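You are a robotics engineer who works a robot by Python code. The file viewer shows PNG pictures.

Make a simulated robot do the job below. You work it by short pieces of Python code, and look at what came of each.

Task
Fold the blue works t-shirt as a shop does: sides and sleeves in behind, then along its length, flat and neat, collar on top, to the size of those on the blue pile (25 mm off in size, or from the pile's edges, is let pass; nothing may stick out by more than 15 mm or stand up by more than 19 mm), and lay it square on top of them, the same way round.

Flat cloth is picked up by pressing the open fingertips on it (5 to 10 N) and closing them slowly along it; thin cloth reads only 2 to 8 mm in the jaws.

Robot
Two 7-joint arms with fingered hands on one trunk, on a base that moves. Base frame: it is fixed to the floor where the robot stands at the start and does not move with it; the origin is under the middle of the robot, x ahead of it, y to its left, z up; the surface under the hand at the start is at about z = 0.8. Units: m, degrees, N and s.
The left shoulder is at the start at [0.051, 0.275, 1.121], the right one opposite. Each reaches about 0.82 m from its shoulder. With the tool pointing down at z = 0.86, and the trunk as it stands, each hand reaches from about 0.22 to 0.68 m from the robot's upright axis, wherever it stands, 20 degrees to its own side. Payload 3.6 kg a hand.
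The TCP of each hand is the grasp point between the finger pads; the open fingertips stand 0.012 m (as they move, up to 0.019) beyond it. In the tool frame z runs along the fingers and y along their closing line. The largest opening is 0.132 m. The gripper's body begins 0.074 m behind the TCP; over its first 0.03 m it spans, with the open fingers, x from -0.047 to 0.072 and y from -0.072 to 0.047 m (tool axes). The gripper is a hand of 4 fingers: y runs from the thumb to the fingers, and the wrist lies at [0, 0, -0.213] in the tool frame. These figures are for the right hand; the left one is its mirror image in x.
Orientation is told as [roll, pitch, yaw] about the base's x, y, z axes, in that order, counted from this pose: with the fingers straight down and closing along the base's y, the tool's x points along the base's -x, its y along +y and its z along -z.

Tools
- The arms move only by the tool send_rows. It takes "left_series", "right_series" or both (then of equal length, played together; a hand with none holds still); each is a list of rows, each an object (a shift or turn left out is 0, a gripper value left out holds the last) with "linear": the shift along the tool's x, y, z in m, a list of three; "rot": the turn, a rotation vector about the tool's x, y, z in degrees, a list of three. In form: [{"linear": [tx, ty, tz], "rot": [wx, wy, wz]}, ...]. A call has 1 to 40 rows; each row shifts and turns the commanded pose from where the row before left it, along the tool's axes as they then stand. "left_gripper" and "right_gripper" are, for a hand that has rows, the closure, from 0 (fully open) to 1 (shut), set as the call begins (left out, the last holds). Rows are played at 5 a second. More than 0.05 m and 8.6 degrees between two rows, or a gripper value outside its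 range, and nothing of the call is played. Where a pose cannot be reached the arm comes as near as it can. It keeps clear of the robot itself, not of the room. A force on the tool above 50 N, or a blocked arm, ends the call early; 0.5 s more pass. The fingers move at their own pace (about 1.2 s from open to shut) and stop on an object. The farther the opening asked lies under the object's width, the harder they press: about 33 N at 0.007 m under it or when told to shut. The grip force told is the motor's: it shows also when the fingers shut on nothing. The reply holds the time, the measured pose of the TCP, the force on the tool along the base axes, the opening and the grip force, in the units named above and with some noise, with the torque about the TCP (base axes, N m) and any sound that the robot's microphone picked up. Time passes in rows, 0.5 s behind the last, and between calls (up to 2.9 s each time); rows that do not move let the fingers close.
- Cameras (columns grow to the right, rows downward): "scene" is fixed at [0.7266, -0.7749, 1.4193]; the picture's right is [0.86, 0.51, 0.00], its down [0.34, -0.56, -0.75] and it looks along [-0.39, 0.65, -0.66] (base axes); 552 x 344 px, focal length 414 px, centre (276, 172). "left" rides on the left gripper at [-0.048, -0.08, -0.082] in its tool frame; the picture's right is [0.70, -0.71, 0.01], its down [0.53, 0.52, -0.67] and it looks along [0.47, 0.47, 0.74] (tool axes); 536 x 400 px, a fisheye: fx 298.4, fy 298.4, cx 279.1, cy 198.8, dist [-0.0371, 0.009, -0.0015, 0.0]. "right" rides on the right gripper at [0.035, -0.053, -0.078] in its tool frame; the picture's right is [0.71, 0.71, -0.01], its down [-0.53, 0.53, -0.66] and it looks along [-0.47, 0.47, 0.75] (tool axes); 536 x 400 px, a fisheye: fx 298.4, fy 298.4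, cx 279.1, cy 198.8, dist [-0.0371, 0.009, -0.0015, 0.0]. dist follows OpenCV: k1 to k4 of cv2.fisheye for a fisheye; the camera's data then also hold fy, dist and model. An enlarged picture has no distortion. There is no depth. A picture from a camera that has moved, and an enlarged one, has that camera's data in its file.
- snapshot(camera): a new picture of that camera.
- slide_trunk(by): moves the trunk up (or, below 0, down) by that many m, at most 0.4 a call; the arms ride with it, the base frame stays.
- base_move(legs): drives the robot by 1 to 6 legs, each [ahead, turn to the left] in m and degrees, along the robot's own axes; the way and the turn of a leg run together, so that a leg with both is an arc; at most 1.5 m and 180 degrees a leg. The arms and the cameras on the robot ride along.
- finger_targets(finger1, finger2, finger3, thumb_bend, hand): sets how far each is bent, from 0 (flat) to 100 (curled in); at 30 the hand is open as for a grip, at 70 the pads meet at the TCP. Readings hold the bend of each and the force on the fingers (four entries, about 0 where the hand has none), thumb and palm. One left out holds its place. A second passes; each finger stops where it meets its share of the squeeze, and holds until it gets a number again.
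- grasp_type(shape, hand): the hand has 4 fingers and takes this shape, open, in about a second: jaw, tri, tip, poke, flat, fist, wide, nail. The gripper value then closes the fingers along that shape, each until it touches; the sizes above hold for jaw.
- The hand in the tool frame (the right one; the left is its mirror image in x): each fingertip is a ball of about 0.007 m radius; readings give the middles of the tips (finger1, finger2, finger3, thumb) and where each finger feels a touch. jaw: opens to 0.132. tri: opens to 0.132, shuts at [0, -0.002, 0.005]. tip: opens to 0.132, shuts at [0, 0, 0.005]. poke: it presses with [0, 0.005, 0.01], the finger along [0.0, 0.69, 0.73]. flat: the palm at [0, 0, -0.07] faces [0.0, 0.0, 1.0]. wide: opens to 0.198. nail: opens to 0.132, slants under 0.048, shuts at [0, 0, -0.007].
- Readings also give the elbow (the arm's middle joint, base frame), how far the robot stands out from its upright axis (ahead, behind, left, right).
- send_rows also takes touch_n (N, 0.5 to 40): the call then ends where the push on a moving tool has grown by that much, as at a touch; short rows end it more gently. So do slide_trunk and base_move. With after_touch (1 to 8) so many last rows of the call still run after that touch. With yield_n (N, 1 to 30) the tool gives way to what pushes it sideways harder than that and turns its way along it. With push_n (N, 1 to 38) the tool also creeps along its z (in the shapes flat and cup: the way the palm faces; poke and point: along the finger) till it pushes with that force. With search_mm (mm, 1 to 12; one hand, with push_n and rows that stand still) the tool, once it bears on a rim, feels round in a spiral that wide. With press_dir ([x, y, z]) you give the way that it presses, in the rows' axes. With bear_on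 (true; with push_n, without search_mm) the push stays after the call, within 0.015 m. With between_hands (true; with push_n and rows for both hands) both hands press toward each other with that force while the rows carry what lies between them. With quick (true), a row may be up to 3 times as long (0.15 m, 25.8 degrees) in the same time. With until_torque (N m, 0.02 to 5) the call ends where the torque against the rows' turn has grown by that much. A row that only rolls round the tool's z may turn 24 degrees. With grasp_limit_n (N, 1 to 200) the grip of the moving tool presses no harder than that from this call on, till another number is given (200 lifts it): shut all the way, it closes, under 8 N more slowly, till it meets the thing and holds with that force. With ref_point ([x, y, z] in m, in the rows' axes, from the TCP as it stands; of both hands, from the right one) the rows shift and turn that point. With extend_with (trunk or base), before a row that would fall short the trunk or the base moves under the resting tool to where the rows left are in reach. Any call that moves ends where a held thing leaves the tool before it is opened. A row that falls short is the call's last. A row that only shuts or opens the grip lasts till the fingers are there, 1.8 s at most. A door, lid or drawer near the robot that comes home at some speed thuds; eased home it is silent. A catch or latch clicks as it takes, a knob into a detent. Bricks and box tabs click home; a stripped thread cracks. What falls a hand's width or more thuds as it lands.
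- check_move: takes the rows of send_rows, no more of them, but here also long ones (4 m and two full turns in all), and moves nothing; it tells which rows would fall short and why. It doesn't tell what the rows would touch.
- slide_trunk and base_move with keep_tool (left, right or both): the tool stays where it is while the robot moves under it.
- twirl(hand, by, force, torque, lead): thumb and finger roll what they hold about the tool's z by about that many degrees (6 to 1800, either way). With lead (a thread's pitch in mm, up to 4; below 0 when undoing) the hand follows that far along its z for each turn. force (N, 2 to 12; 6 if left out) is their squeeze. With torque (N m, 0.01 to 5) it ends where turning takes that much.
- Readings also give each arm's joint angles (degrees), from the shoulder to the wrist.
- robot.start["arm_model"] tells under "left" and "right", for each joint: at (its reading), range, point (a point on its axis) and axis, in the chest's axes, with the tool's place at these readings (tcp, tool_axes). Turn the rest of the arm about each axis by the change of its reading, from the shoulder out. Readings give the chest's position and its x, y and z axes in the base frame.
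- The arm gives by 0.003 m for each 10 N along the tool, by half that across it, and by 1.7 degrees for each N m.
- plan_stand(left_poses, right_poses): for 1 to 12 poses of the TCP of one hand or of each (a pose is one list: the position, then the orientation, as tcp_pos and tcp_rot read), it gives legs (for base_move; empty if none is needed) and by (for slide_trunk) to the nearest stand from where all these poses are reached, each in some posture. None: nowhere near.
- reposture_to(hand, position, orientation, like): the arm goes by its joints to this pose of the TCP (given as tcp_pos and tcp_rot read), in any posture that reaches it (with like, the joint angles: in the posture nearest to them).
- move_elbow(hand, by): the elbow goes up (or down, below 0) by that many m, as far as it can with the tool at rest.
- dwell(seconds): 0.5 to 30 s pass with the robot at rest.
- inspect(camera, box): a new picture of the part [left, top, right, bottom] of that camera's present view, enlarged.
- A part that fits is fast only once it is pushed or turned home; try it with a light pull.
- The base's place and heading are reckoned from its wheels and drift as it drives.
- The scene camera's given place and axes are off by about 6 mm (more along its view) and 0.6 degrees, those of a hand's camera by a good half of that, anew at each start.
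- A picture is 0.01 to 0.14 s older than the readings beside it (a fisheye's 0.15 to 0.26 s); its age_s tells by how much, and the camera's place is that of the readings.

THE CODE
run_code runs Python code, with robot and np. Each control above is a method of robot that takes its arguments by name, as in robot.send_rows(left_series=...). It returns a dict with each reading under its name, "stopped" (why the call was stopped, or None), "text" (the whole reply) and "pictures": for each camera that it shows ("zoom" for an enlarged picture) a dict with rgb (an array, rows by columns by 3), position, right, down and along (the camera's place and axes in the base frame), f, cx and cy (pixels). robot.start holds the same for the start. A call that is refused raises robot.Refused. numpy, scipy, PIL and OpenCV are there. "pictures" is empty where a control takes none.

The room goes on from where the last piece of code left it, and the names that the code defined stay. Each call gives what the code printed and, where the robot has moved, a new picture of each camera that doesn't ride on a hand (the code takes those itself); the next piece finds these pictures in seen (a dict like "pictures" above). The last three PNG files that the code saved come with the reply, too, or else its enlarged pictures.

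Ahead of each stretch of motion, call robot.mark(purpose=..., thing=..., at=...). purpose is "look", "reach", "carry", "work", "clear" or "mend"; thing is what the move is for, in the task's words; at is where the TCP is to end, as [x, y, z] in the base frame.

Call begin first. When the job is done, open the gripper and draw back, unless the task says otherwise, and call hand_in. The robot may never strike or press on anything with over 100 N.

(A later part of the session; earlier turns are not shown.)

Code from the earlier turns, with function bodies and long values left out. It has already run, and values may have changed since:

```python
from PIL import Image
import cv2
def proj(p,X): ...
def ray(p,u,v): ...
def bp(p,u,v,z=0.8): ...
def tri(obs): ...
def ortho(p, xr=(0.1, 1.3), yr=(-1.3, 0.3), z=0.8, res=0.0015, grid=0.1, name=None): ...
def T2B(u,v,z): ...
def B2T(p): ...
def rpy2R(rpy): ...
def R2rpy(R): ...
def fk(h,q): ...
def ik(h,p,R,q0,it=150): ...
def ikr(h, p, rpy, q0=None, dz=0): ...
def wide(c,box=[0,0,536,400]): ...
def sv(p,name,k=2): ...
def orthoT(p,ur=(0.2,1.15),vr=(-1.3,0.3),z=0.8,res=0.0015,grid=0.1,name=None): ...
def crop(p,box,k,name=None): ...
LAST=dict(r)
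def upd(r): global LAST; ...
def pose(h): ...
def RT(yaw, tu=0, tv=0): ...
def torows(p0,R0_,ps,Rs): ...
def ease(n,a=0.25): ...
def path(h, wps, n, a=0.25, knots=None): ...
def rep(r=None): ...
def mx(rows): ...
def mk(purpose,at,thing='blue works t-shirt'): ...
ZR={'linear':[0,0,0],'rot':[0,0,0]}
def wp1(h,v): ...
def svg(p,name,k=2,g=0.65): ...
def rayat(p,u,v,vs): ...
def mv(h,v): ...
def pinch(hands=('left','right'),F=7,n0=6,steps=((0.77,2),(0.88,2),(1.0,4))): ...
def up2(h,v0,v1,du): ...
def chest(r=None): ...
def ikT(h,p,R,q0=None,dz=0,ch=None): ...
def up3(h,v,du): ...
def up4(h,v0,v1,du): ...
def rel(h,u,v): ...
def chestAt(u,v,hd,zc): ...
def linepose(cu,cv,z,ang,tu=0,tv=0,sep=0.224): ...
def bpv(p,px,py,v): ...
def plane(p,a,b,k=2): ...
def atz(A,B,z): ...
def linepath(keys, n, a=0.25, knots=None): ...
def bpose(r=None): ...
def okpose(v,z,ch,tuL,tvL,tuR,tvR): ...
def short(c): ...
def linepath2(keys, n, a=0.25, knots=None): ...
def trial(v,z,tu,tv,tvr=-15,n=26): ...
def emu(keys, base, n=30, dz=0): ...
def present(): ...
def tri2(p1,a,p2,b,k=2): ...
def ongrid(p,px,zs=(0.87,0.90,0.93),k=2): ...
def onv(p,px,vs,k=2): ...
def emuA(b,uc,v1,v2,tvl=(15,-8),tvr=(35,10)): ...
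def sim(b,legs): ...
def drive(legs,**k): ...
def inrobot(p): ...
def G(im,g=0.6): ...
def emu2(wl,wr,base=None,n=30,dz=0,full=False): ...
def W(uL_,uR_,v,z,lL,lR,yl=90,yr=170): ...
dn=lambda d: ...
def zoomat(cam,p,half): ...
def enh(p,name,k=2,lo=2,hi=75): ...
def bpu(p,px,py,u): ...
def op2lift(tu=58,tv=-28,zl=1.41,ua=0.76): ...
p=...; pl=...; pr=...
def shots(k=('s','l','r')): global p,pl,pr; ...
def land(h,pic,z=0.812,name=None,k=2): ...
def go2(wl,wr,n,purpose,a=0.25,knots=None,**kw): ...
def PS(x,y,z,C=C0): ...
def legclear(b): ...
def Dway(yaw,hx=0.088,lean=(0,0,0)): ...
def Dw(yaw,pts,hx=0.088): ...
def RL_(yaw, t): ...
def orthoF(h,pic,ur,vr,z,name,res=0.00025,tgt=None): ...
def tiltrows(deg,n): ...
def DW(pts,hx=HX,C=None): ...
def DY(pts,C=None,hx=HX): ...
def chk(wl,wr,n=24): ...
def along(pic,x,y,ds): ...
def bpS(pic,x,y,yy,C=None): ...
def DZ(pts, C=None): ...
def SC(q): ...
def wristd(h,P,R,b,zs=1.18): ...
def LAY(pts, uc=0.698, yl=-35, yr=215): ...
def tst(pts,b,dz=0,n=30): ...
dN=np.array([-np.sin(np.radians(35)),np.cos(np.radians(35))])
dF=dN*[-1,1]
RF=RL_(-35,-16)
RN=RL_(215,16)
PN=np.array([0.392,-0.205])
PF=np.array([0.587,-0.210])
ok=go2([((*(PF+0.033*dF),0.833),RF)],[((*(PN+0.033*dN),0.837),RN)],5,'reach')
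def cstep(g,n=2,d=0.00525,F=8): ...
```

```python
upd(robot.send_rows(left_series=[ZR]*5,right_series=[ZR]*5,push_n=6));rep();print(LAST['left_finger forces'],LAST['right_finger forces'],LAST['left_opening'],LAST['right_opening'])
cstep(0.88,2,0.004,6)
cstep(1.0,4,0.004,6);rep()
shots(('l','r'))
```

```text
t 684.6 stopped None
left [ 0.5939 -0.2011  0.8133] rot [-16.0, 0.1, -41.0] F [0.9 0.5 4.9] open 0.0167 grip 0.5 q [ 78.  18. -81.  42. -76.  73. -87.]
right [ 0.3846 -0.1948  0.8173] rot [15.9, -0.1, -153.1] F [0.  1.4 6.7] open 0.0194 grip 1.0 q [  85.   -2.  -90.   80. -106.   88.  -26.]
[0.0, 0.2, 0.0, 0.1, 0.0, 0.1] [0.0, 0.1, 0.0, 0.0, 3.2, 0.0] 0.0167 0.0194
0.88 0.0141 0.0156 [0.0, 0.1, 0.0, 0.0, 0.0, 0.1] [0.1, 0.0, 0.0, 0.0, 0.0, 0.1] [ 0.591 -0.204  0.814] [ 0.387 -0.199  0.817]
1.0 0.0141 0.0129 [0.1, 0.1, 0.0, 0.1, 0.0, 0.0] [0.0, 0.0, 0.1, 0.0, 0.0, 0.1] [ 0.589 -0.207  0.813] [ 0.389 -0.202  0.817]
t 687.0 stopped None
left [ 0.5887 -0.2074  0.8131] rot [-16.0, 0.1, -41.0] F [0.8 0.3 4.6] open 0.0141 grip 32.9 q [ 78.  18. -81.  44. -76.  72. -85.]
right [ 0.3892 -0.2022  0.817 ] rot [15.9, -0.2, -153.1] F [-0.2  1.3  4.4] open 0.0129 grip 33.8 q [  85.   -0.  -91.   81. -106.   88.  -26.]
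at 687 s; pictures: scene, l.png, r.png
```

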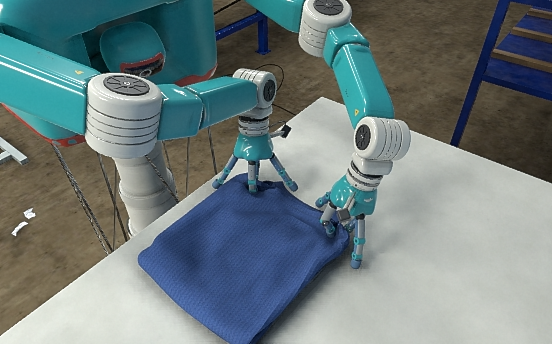

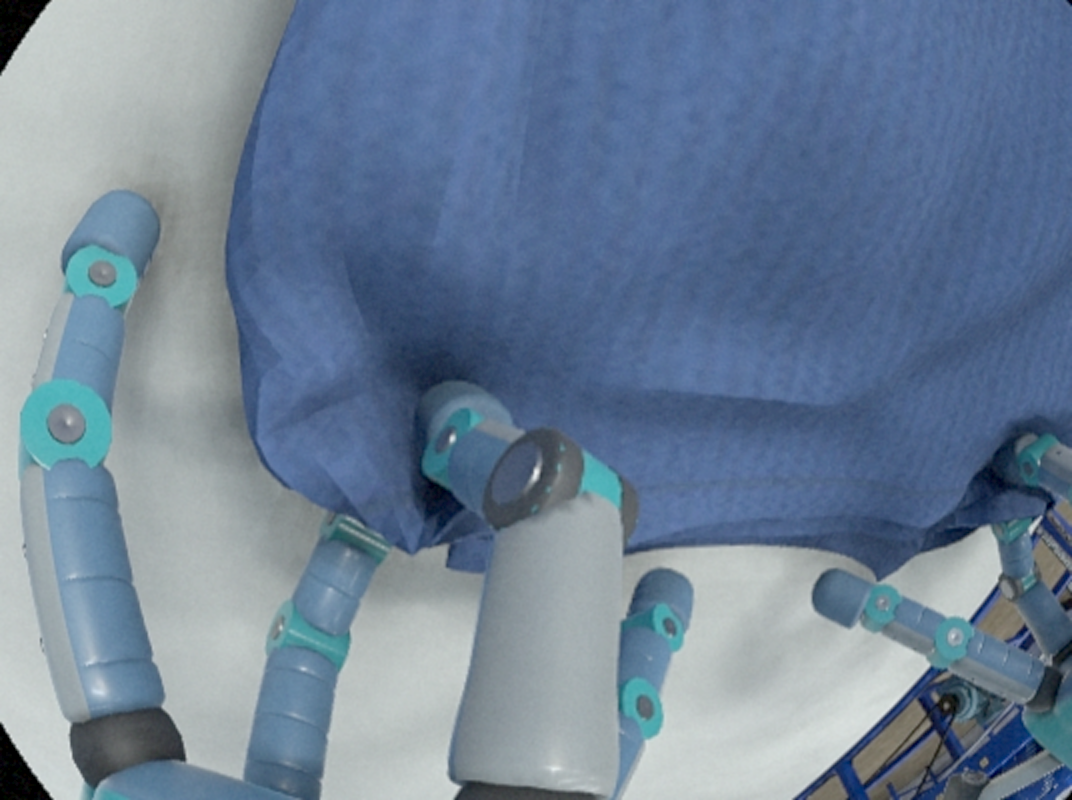

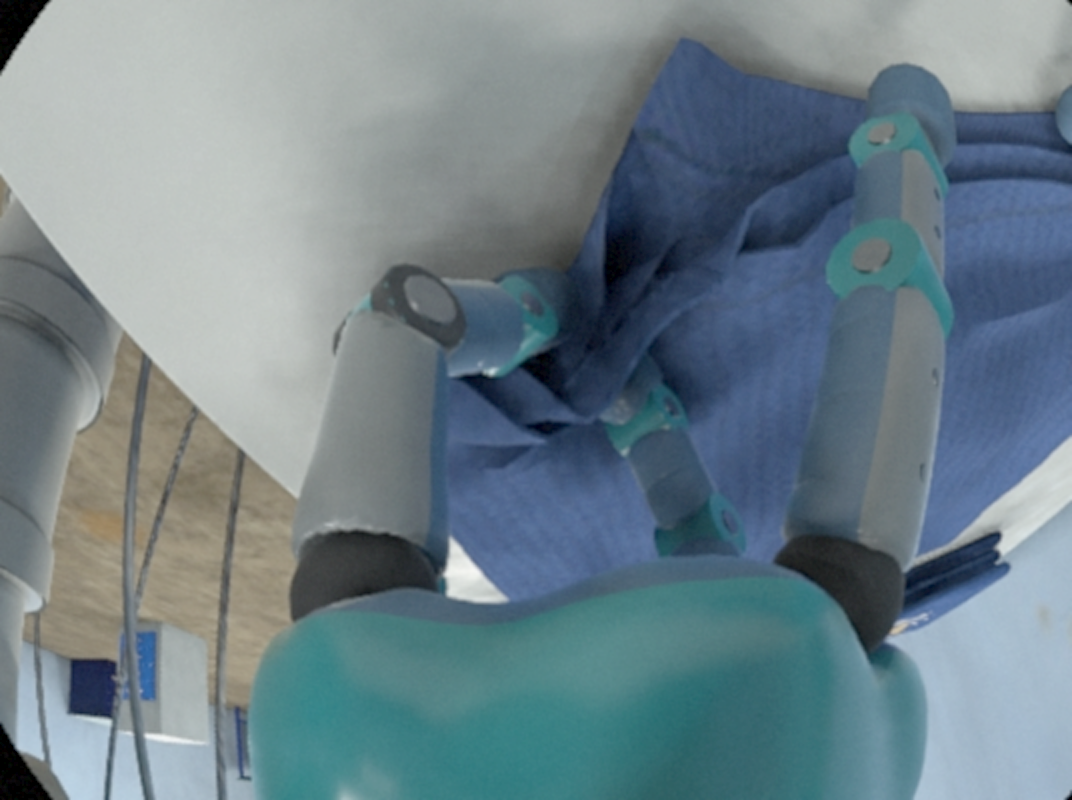

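```python
ok=go2([((0.589,-0.212,0.885),RT(-35,-3,-4))],[((0.389,-0.207,0.889),RT(215,4,0))],7,'carry')
if ok:
    shots(('l','r'))
    zs=wide('scene',[120,120,400,344]);svg(zs,'zs.png',k=2,g=0.55)
```

```text
7 [(0.014, 2.1), (0.014, 2.7)] OK
t 689.0 stopped None
left [ 0.5893 -0.2127  0.8833] rot [-5.2, 0.1, -42.2] F [-0.3 -0.3 -0.4] open 0.0141 grip 32.6 q [ 87.  22. -85.  56. -81.  77. -72.]
right [ 0.3902 -0.2082  0.8883] rot [2.2, 3.2, -152.1] F [ 0.5 -0.3 -0.3] open 0.0129 grip 33.4 q [  86.   13.  -80.   96. -101.   84.  -28.]
at 689 s; pictures: scene, l.png, r.png, zs.png
```

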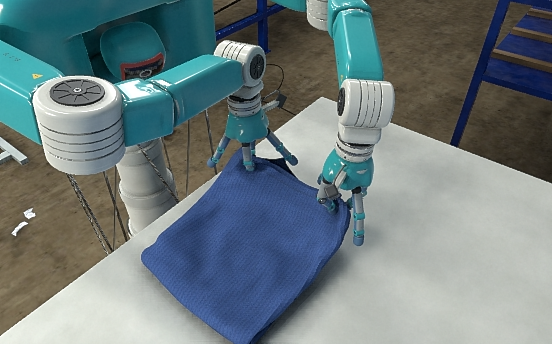

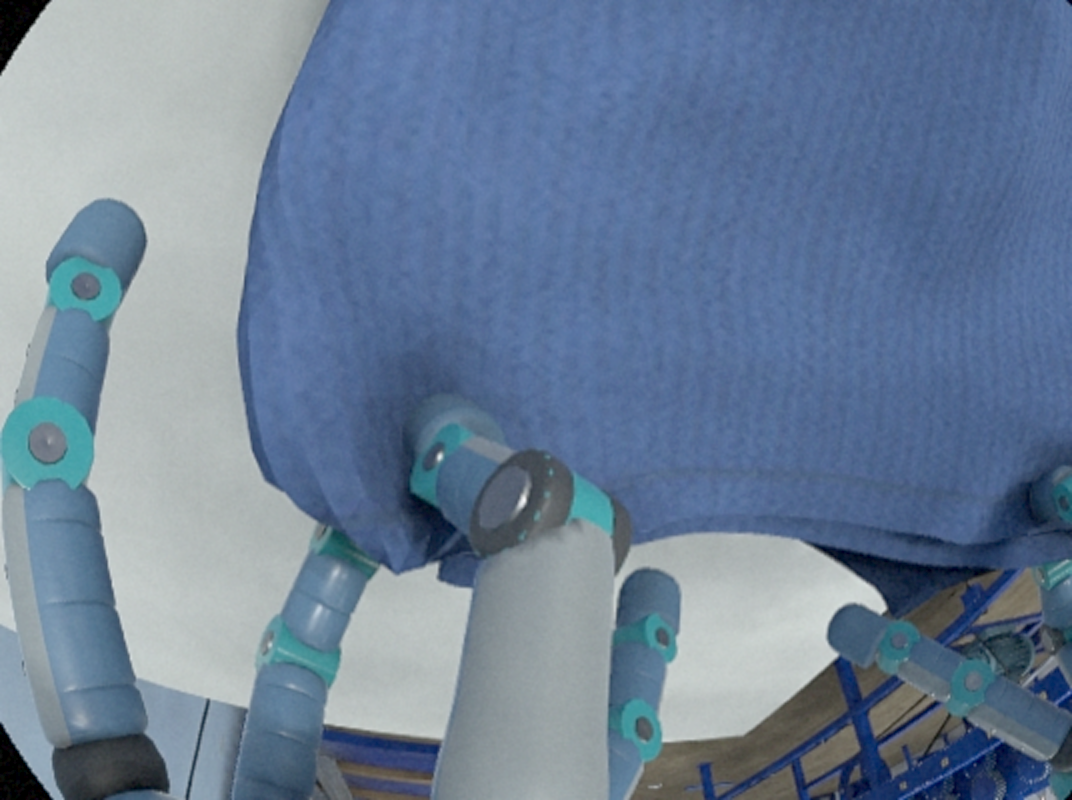

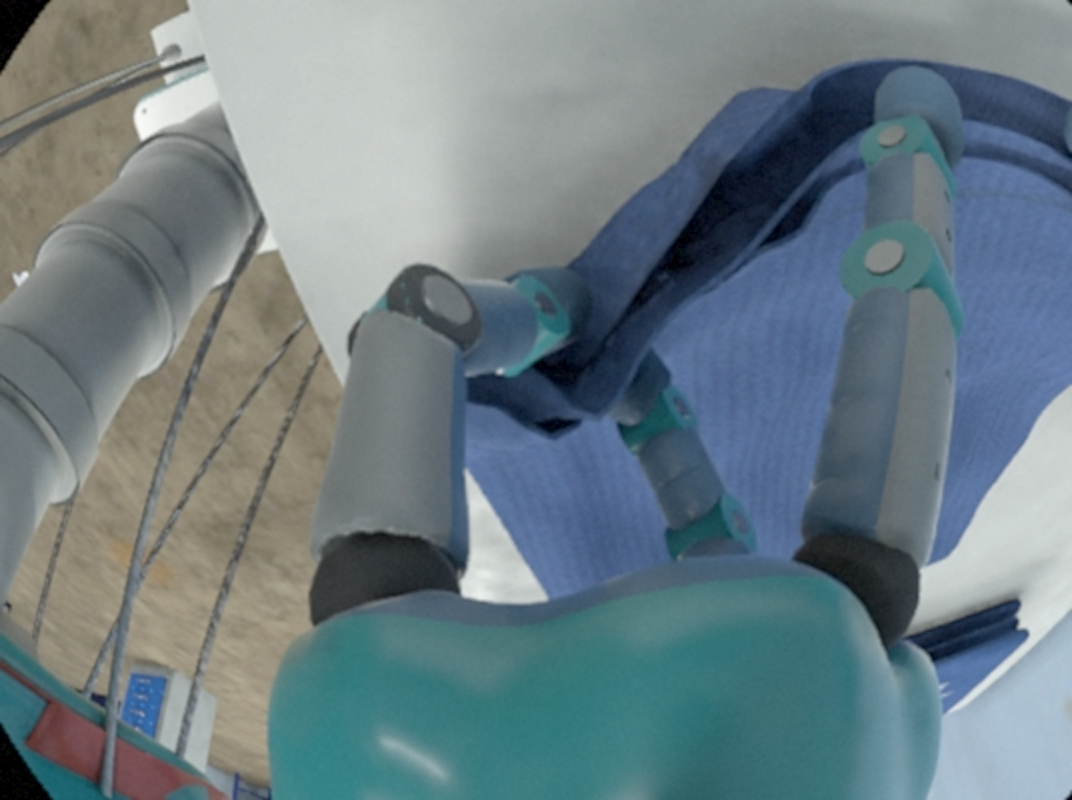

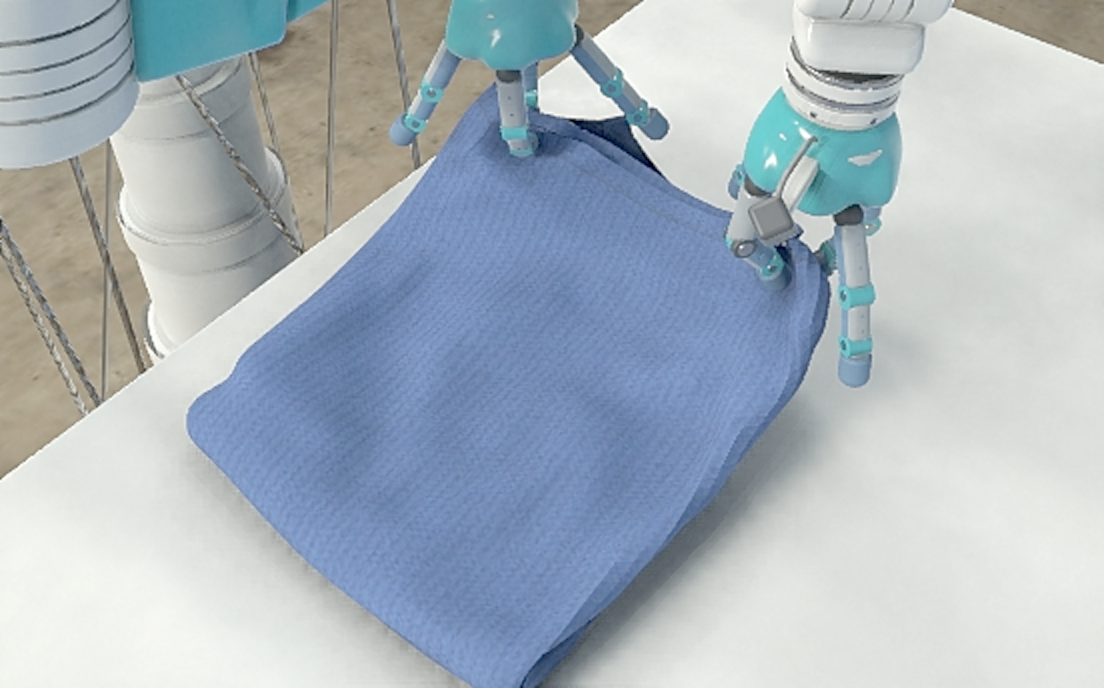

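```python
wl=[((0.59,-0.235,0.99),RT(-35,2,2)),((0.592,-0.235,1.11),RT(-35,7,9)),((0.594,-0.20,1.21),RT(-35,10,14))]
wr=[((0.39,-0.23,0.994),RT(215,7,14)),((0.392,-0.23,1.114),RT(215,10,30)),((0.394,-0.195,1.214),RT(215,13,42))]
ok=go2(wl,wr,18,'carry')
if ok:
    shots(('s','l','r'))
```

```text
18 [(0.025, 1.8), (0.025, 3.3)] OK
t 693.5 stopped None
left [ 0.596  -0.1999  1.2099] rot [17.3, -0.1, -41.3] F [ 0.4 -0.7 -1.2] open 0.0141 grip 32.8 q [121.  18. -84.  38. -80. 108. -79.]
right [ 0.3936 -0.1973  1.2135] rot [-29.3, 33.9, -156.6] F [ 0.3 -0.3 -0.8] open 0.0129 grip 33.0 q [ 95.  35. -45. 110. -86.  74. -33.]
at 694 s; pictures: scene, s.png, l.png, r.png
```

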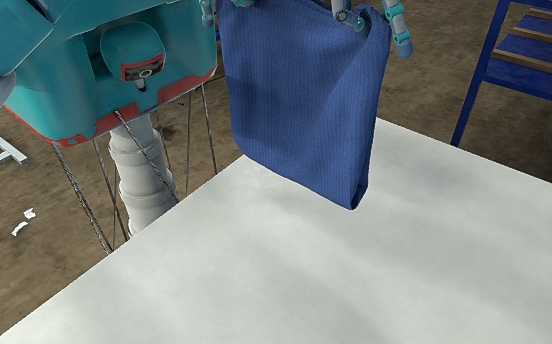

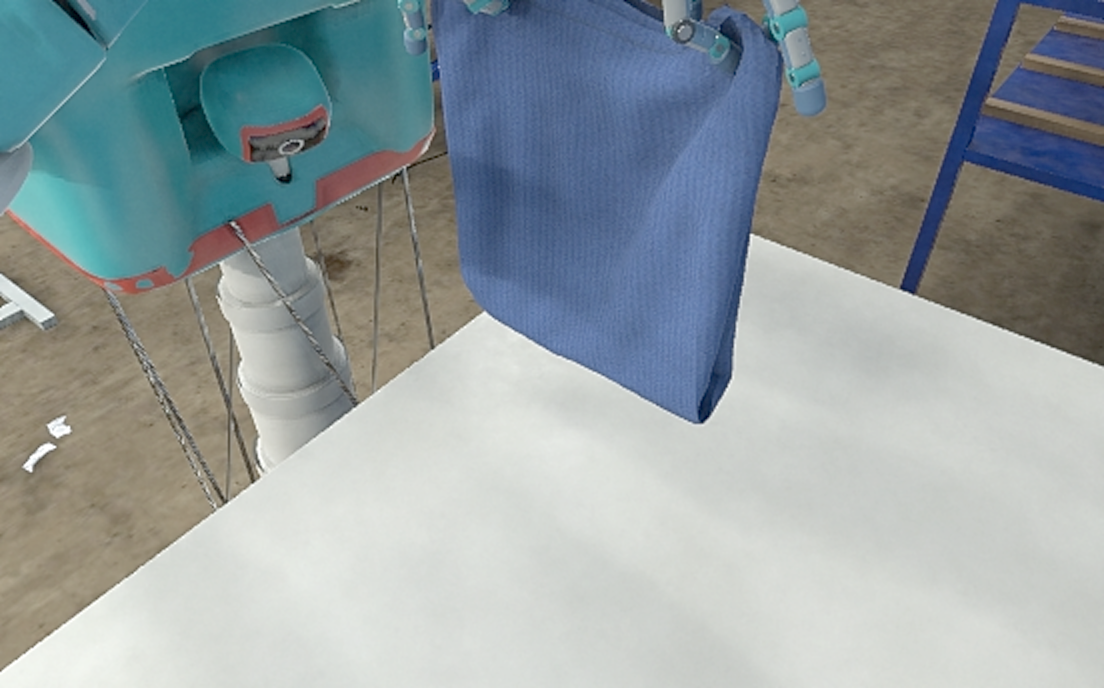

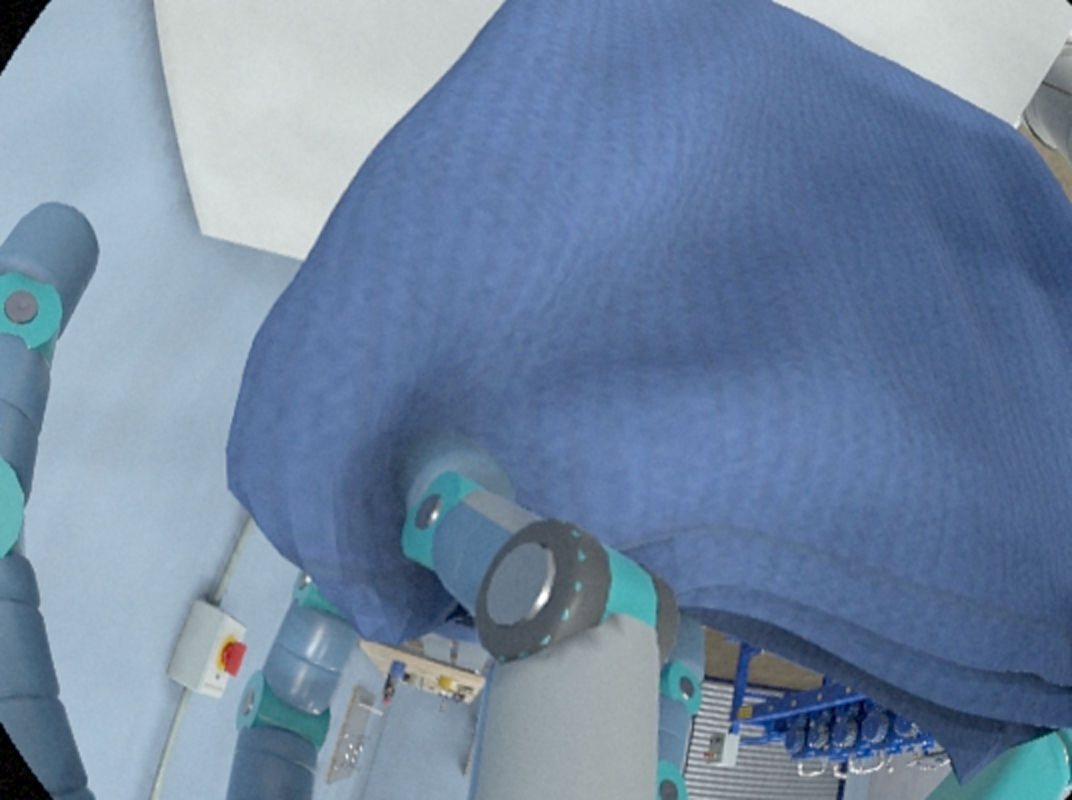

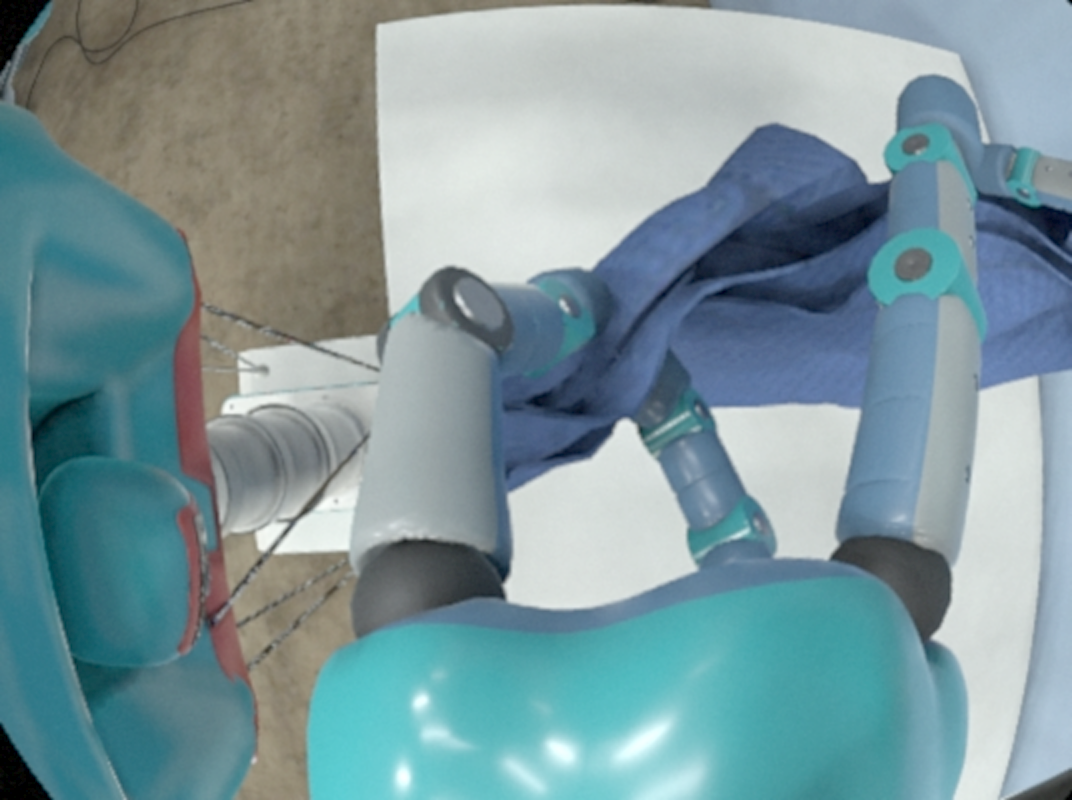

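```python
print(tri2(p,(470,295),pl,(1017,128)))
for vv in (-0.19,-0.205,-0.22):
    print(vv,[np.round(bpv(p,x/2,y/2,vv),3) for x,y in [(463,272),(484,310),(560,356),(700,422),(731,380),(752,230),(782,70),(447,130),(437,20)]])
from scipy.optimize import least_squares
def plan(tgt,t1=-78,a1=0.16,a3=0.12):
    def f(x):
        e=sim(bpose(),[[a1,x[0]],[x[1],0],[a3,x[2]]])[-1];return [e[0]-tgt[0],e[1]-tgt[1],(e[2]-tgt[2])/100]
    s=least_squares(f,[t1,0.4,70],diff_step=0.02);x=s.x
    legs=[[a1,round(x[0],1)],[round(x[1],3),0],[a3,round(x[2],1)]];return legs,sim(bpose(),legs)
for a1,a3 in ((0.1,0.08),(0.05,0.05),(0.12,0.0)): print(plan((0.142,-0.86,-12),a1=a1,a3=a3))
```

```text
(array([ 0.375, -0.24 ,  0.943]), np.float64(0.005))
-0.19 [array([ 0.32 , -0.19 ,  0.915]), array([ 0.346, -0.19 ,  0.877]), array([ 0.447, -0.19 ,  0.868]), array([ 0.606, -0.19 ,  0.876]), array([ 0.627, -0.19 ,  0.941]), array([ 0.621, -0.19 ,  1.087]), array([ 0.62 , -0.19 ,  1.207]), array([ 0.316, -0.19 ,  1.072]), array([ 0.315, -0.19 ,  1.17 ])]
-0.205 [array([ 0.335, -0.205,  0.93 ]), array([ 0.361, -0.205,  0.894]), array([ 0.458, -0.205,  0.885]), array([ 0.612, -0.205,  0.893]), array([ 0.633, -0.205,  0.956]), array([ 0.627, -0.205,  1.098]), array([ 0.627, -0.205,  1.213]), array([ 0.331, -0.205,  1.082]), array([ 0.331, -0.205,  1.178])]
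-0.22 [array([ 0.351, -0.22 ,  0.946]), array([ 0.375, -0.22 ,  0.911]), array([ 0.47 , -0.22 ,  0.902]), array([ 0.619, -0.22 ,  0.91 ]), array([ 0.639, -0.22 ,  0.97 ]), array([ 0.633, -0.22 ,  1.108]), array([ 0.633, -0.22 ,  1.22 ]), array([ 0.346, -0.22 ,  1.093]), array([ 0.346, -0.22 ,  1.186])]
([[0.1, np.float64(-92.4)], [np.float64(0.444), 0], [0.08, np.float64(83.2)]], [(np.float64(0.167), np.float64(-0.297), np.float64(-95.2)), (np.float64(0.127), np.float64(-0.739), np.float64(-95.2)), (np.float64(0.142), np.float64(-0.86), np.float64(-12.0))])
([[0.05, np.float64(-87.0)], [np.float64(0.504), 0], [0.05, np.float64(77.8)]], [(np.float64(0.135), np.float64(-0.26), np.float64(-89.8)), (np.float64(0.137), np.float64(-0.764), np.float64(-89.8)), (np.float64(0.142), np.float64(-0.86), np.float64(-12.0))])
([[0.12, np.float64(-88.6)], [np.float64(0.492), 0], [0.0, np.float64(79.4)]], [(np.float64(0.179), np.float64(-0.307), np.float64(-91.4)), (np.float64(0.167), np.float64(-0.799), np.float64(-91.4)), (np.float64(0.142), np.float64(-0.86), np.float64(-12.0))])
at 694 s; pictures: none, as the robot has not moved
```

```python
legs,pred=plan((0.14,-0.86,-12),a1=0.035,a3=0.07);print(legs,pred)
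mk('carry',(0.70,-0.92,1.21))
drive([[float(x) for x in l] for l in legs[:2]]);rep()
shots(('s','l'))
```

```text
[[0.035, np.float64(-87.5)], [np.float64(0.499), 0], [0.07, np.float64(78.2)]] [(np.float64(0.126), np.float64(-0.25), np.float64(-90.3)), (np.float64(0.124), np.float64(-0.749), np.float64(-90.3)), (np.float64(0.14), np.float64(-0.86), np.float64(-12.1))]
701.4 None (np.float64(0.1156), np.float64(-0.7688), np.float64(-89.2)) 0.0137 0.0129
t 701.4 stopped None
left [ 0.1908 -1.3216  1.2097] rot [17.4, -0.1, -127.6] F [-0.5 -0.1 -1.3] open 0.0137 grip 33.4 q [121.  18. -84.  38. -80. 109. -79.]
right [ 0.1804 -1.1201  1.2133] rot [-29.3, 33.9, 117.1] F [-0.1 -0.7 -0.6] open 0.0129 grip 32.0 q [ 95.  36. -44. 111. -86.  74. -33.]
at 703 s; pictures: scene, s.png, l.png
```

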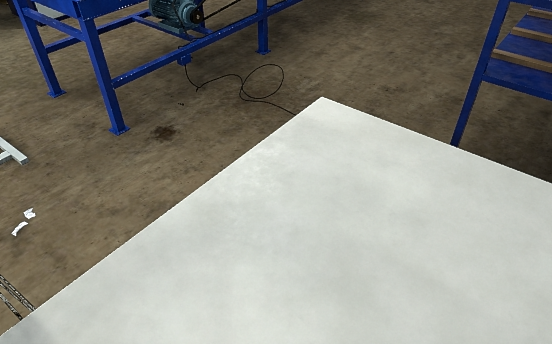

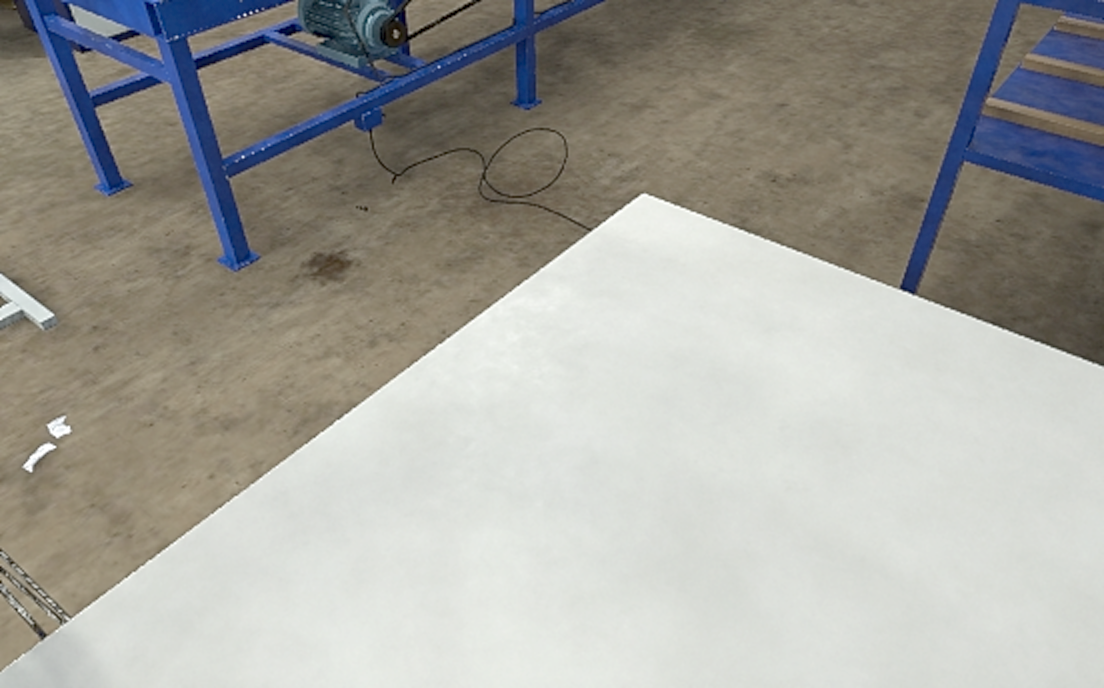

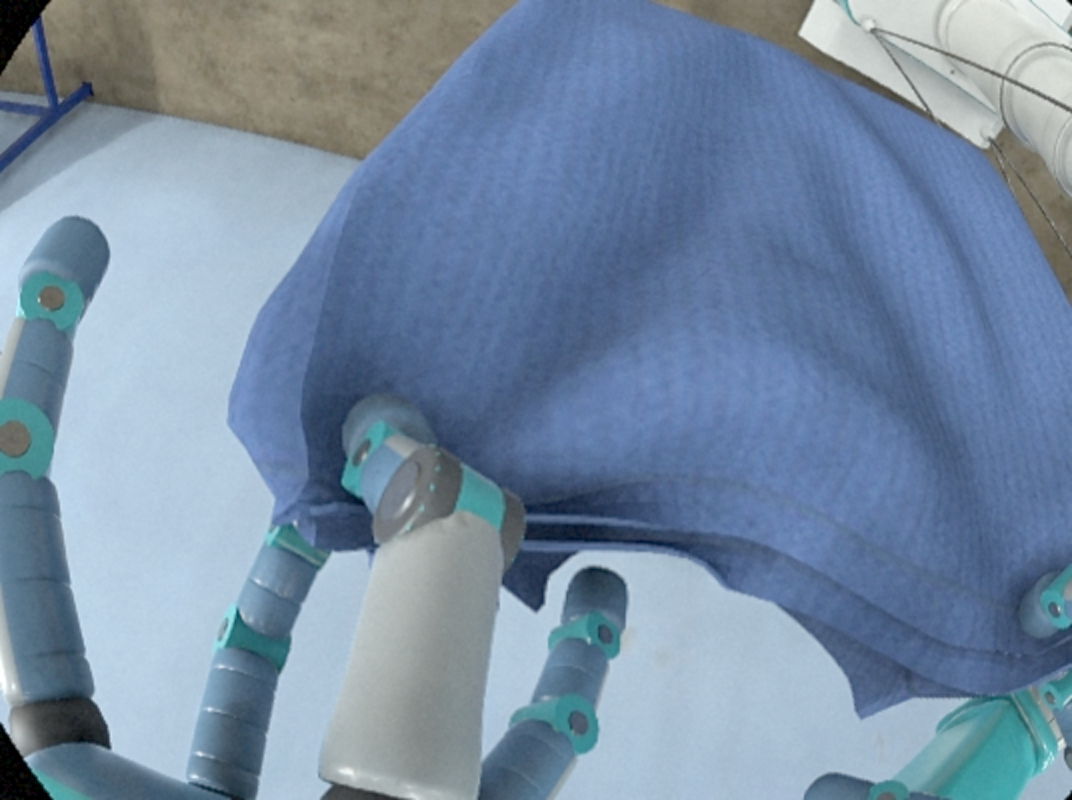

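```python
for a in (0.05,0.07,0.085): print(a,sim(bpose(),[[a,77]]))
drive([[0.078,77]]);rep()
for h in ('left','right'): print(h,np.array(LAST[h+'_fingertips']).round(3).tolist())
shots(('s','l','r'))
```

```text
0.05 [(np.float64(0.121), np.float64(-0.864), np.float64(-12.2))]
0.07 [(np.float64(0.133), np.float64(-0.879), np.float64(-12.2))]
0.085 [(np.float64(0.142), np.float64(-0.889), np.float64(-12.2))]
708.2 None (np.float64(0.1484), np.float64(-0.8875), np.float64(-11.7)) 0.0141 0.0133
t 708.2 stopped None
left [ 0.7098 -0.9247  1.2097] rot [17.3, 0.1, -49.7] F [-0.2 -0.2 -0.9] open 0.0141 grip 32.8 q [121.  18. -84.  38. -80. 109. -79.]
right [ 0.5109 -0.8917  1.2133] rot [-29.3, 33.9, -165.4] F [ 0.6 -0.3 -0.3] open 0.0133 grip 32.7 q [ 95.  35. -45. 110. -86.  74. -32.]
left [[-0.075, 0.0, 0.004], [-0.0, 0.007, 0.001], [0.075, 0.0, 0.004], [-0.0, -0.008, 0.002]]
right [[0.084, -0.0, 0.0], [-0.001, 0.005, 0.0], [-0.084, 0.0, 0.0], [0.0, -0.01, 0.003]]
at 710 s; pictures: scene, s.png, l.png, r.png
```

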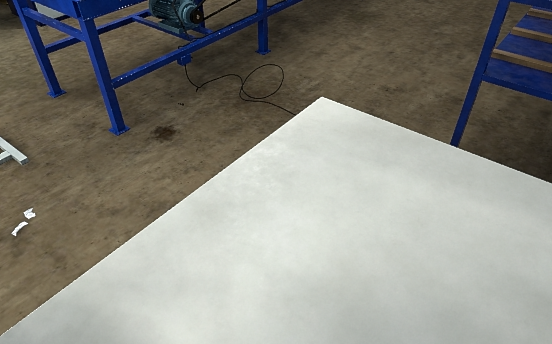

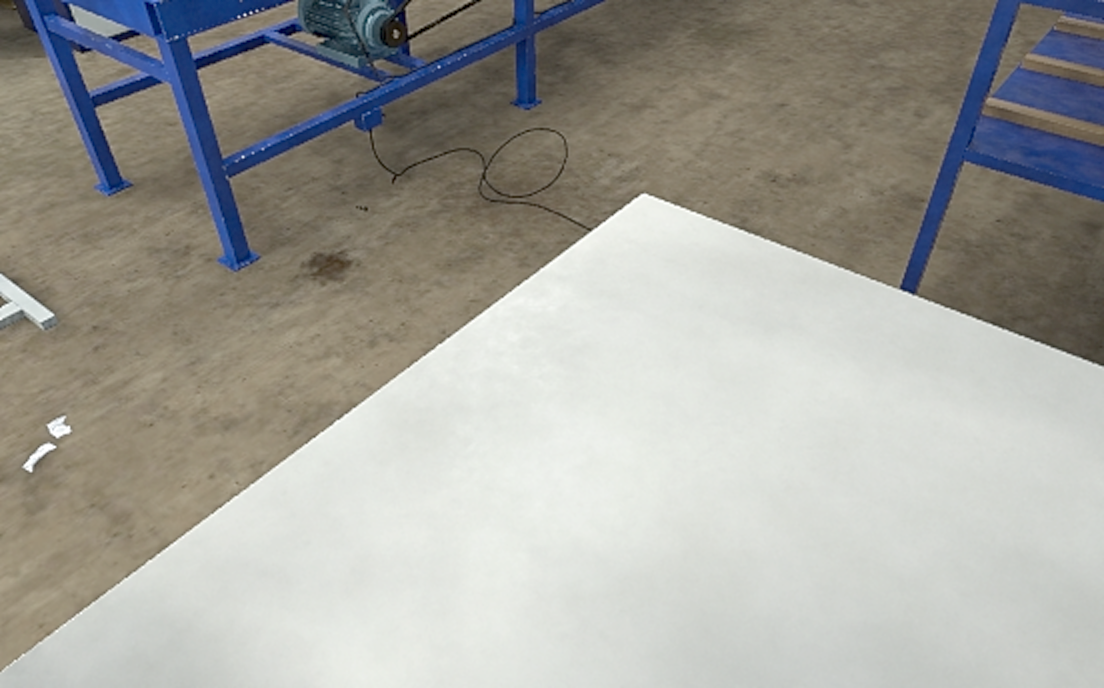

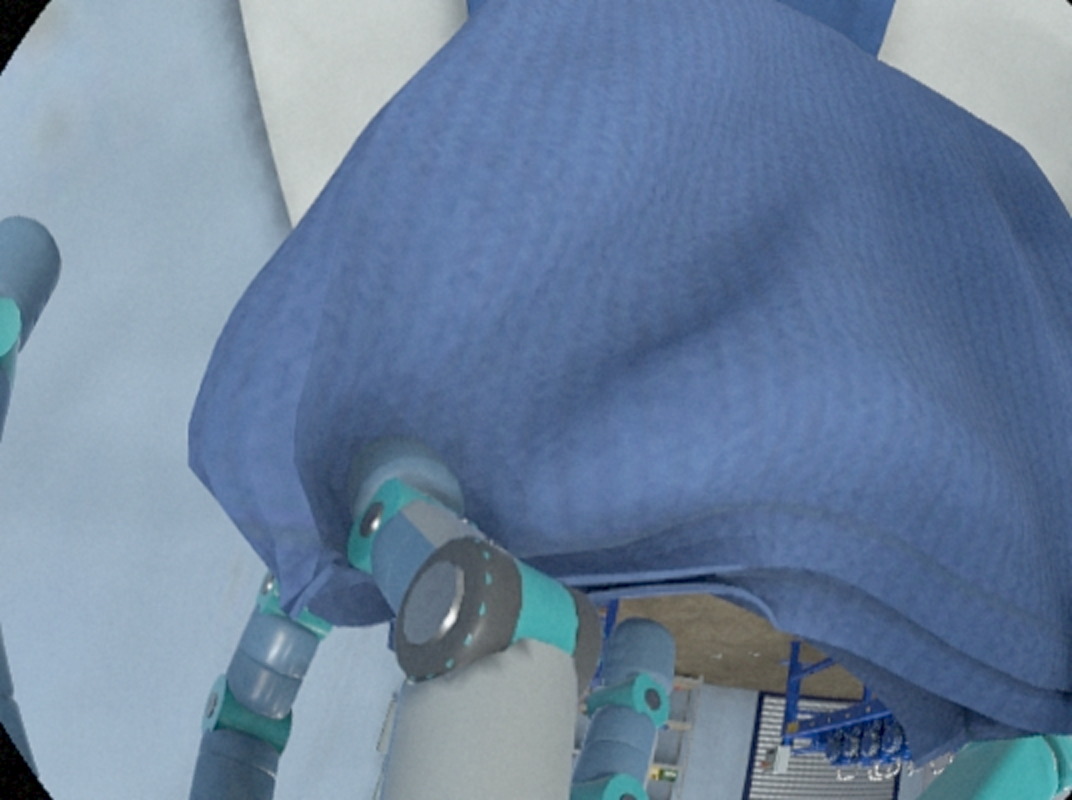

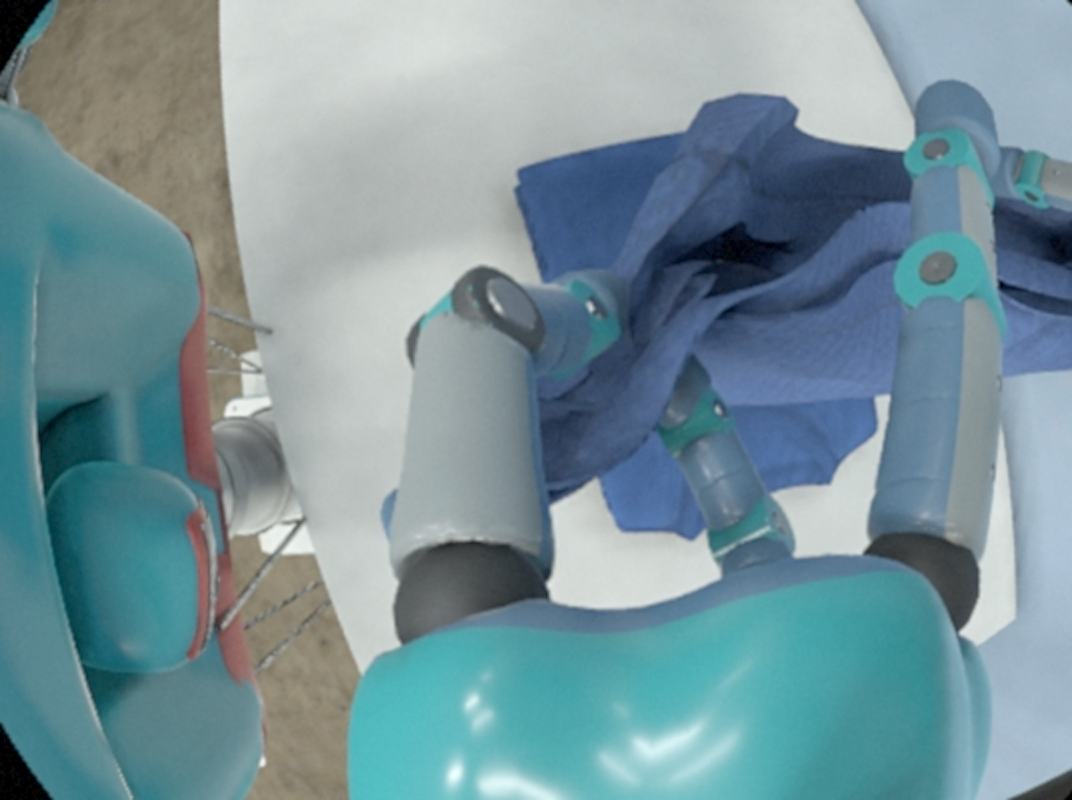

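```python
shots(())
for z in (0.84,0.85):
    print(z,[B2T(bp(pr,x/2,y/2,z)).round(3)[:2] for x,y in [(518,172),(685,133),(543,280),(600,480),(620,530),(695,540),(830,485),(876,435)]])
    print(z,[B2T(bp(pl,x/2,y/2,z)).round(3)[:2] for x,y in [(467,10),(895,3),(878,60)]])
im=G(orthoT(pr,ur=(0.22,1.12),vr=(-1.42,-0.55),z=0.848,res=0.001,grid=0.05));Image.fromarray(im).save('o3.png')
svg(pr,'r.png');svg(pl,'l.png')
print([B2T(bp(pr,x/2,y/2,0.80)).round(3)[:2] for x,y in [(220,20),(235,220),(290,470),(358,668)]])
```

```text
0.84 [array([ 0.562, -0.699]), array([ 0.729, -0.694]), array([ 0.555, -0.802]), array([ 0.552, -0.979]), array([ 0.557, -1.027]), array([ 0.62 , -1.059]), array([ 0.768, -1.059]), array([ 0.836, -1.03 ])]
0.84 [array([ 0.823, -0.896]), array([ 0.534, -0.956]), array([ 0.535, -0.91 ])]
0.85 [array([ 0.56 , -0.703]), array([ 0.724, -0.698]), array([ 0.554, -0.804]), array([ 0.551, -0.977]), array([ 0.555, -1.024]), array([ 0.617, -1.056]), array([ 0.762, -1.056]), array([ 0.829, -1.028])]
0.85 [array([ 0.819, -0.899]), array([ 0.538, -0.957]), array([ 0.538, -0.912])]
[array([ 0.288, -0.361]), array([ 0.284, -0.639]), array([ 0.282, -0.894]), array([ 0.277, -1.099])]
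at 711 s; pictures: o3.png, r.png, l.png
```

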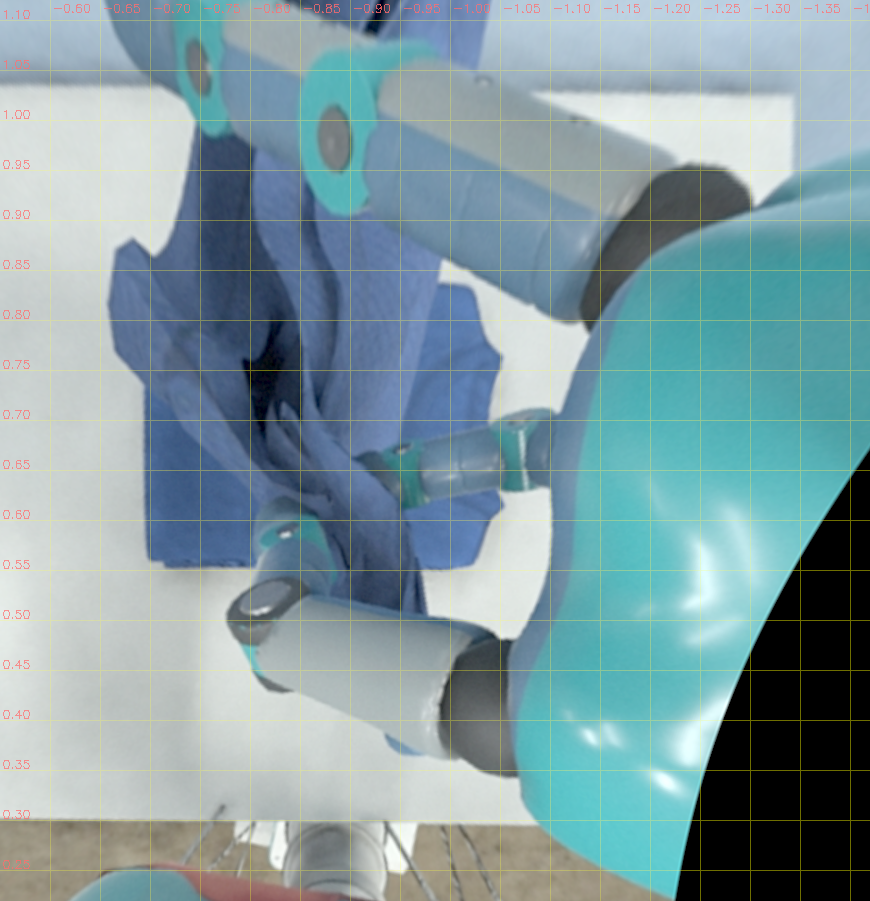

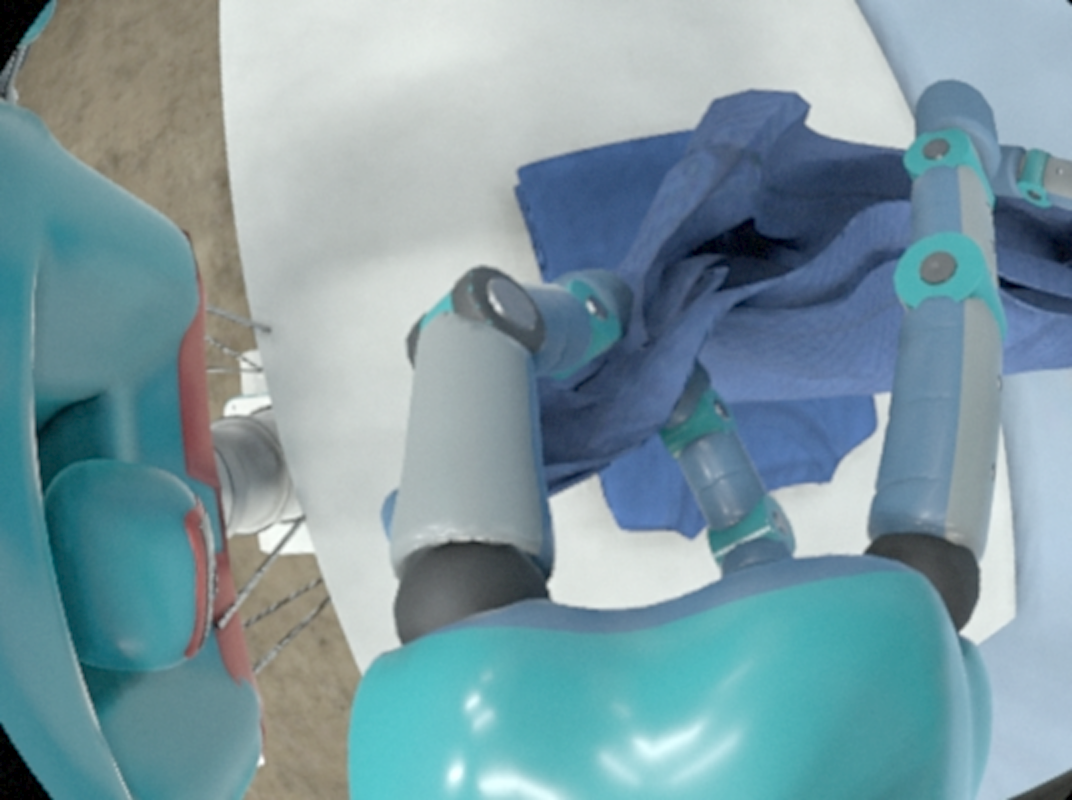

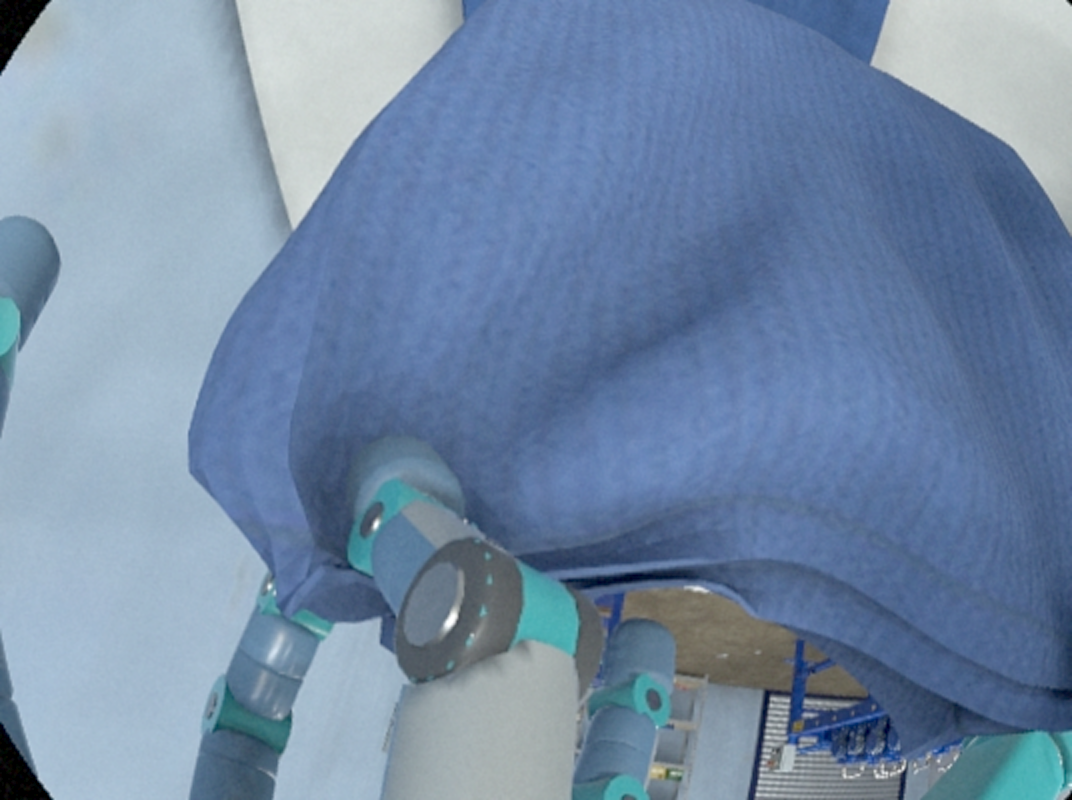

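```python
def ovl(h,pic,name):
    P,R=pose(h);im=G(cv2.resize(pic['rgb'],None,fx=2,fy=2,interpolation=cv2.INTER_CUBIC)).copy()
    for hh in ('left','right'):
        P,R=pose(hh)
        for t in np.array(LAST[hh+'_fingertips']):
            x,y=proj(pic,P+R@t)
            if np.isfinite(x): cv2.circle(im,(int(x*2),int(y*2)),8,(255,0,0) if hh==h else (255,255,0),2)
    Image.fromarray(im).save(name)
    P,R=pose(h);print(h,'cam in tool',(R.T@(np.array(pic['position'])-P)).round(4),(R.T@np.array(pic['along'])).round(3),pic.get('age_s'),pic['f'],pic['cx'],pic['cy'])
ovl('left',pl,'l.png');ovl('right',pr,'r.png')
T={h:[B2T(pose(h)[0]+pose(h)[1]@t).round(3) for t in np.array(LAST[h+'_fingertips'])] for h in ('left','right')};print(T)
print(LAST['left_finger forces'],LAST['right_finger forces'])
```

```text
left cam in tool [-0.0373 -0.0834 -0.0637] [0.472 0.463 0.75 ] 0.185 298.4 279.1 198.8
right cam in tool [ 0.0467 -0.0654 -0.0994] [-0.47   0.477  0.743] 0.225 298.4 279.1 198.8
{'left': [array([ 0.765, -0.974,  1.205]), array([ 0.715, -0.919,  1.211]), array([ 0.656, -0.873,  1.206]), array([ 0.706, -0.93 ,  1.206])], 'right': [array([ 0.576, -0.866,  1.26 ]), array([ 0.513, -0.895,  1.211]), array([ 0.446, -0.917,  1.167]), array([ 0.506, -0.883,  1.215])]}
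[0.0, 0.1, 0.0, 0.0, 0.0, 0.0] [0.0, 0.1, 0.0, 0.0, 0.1, 0.1]
at 711 s; pictures: l.png, r.png
```

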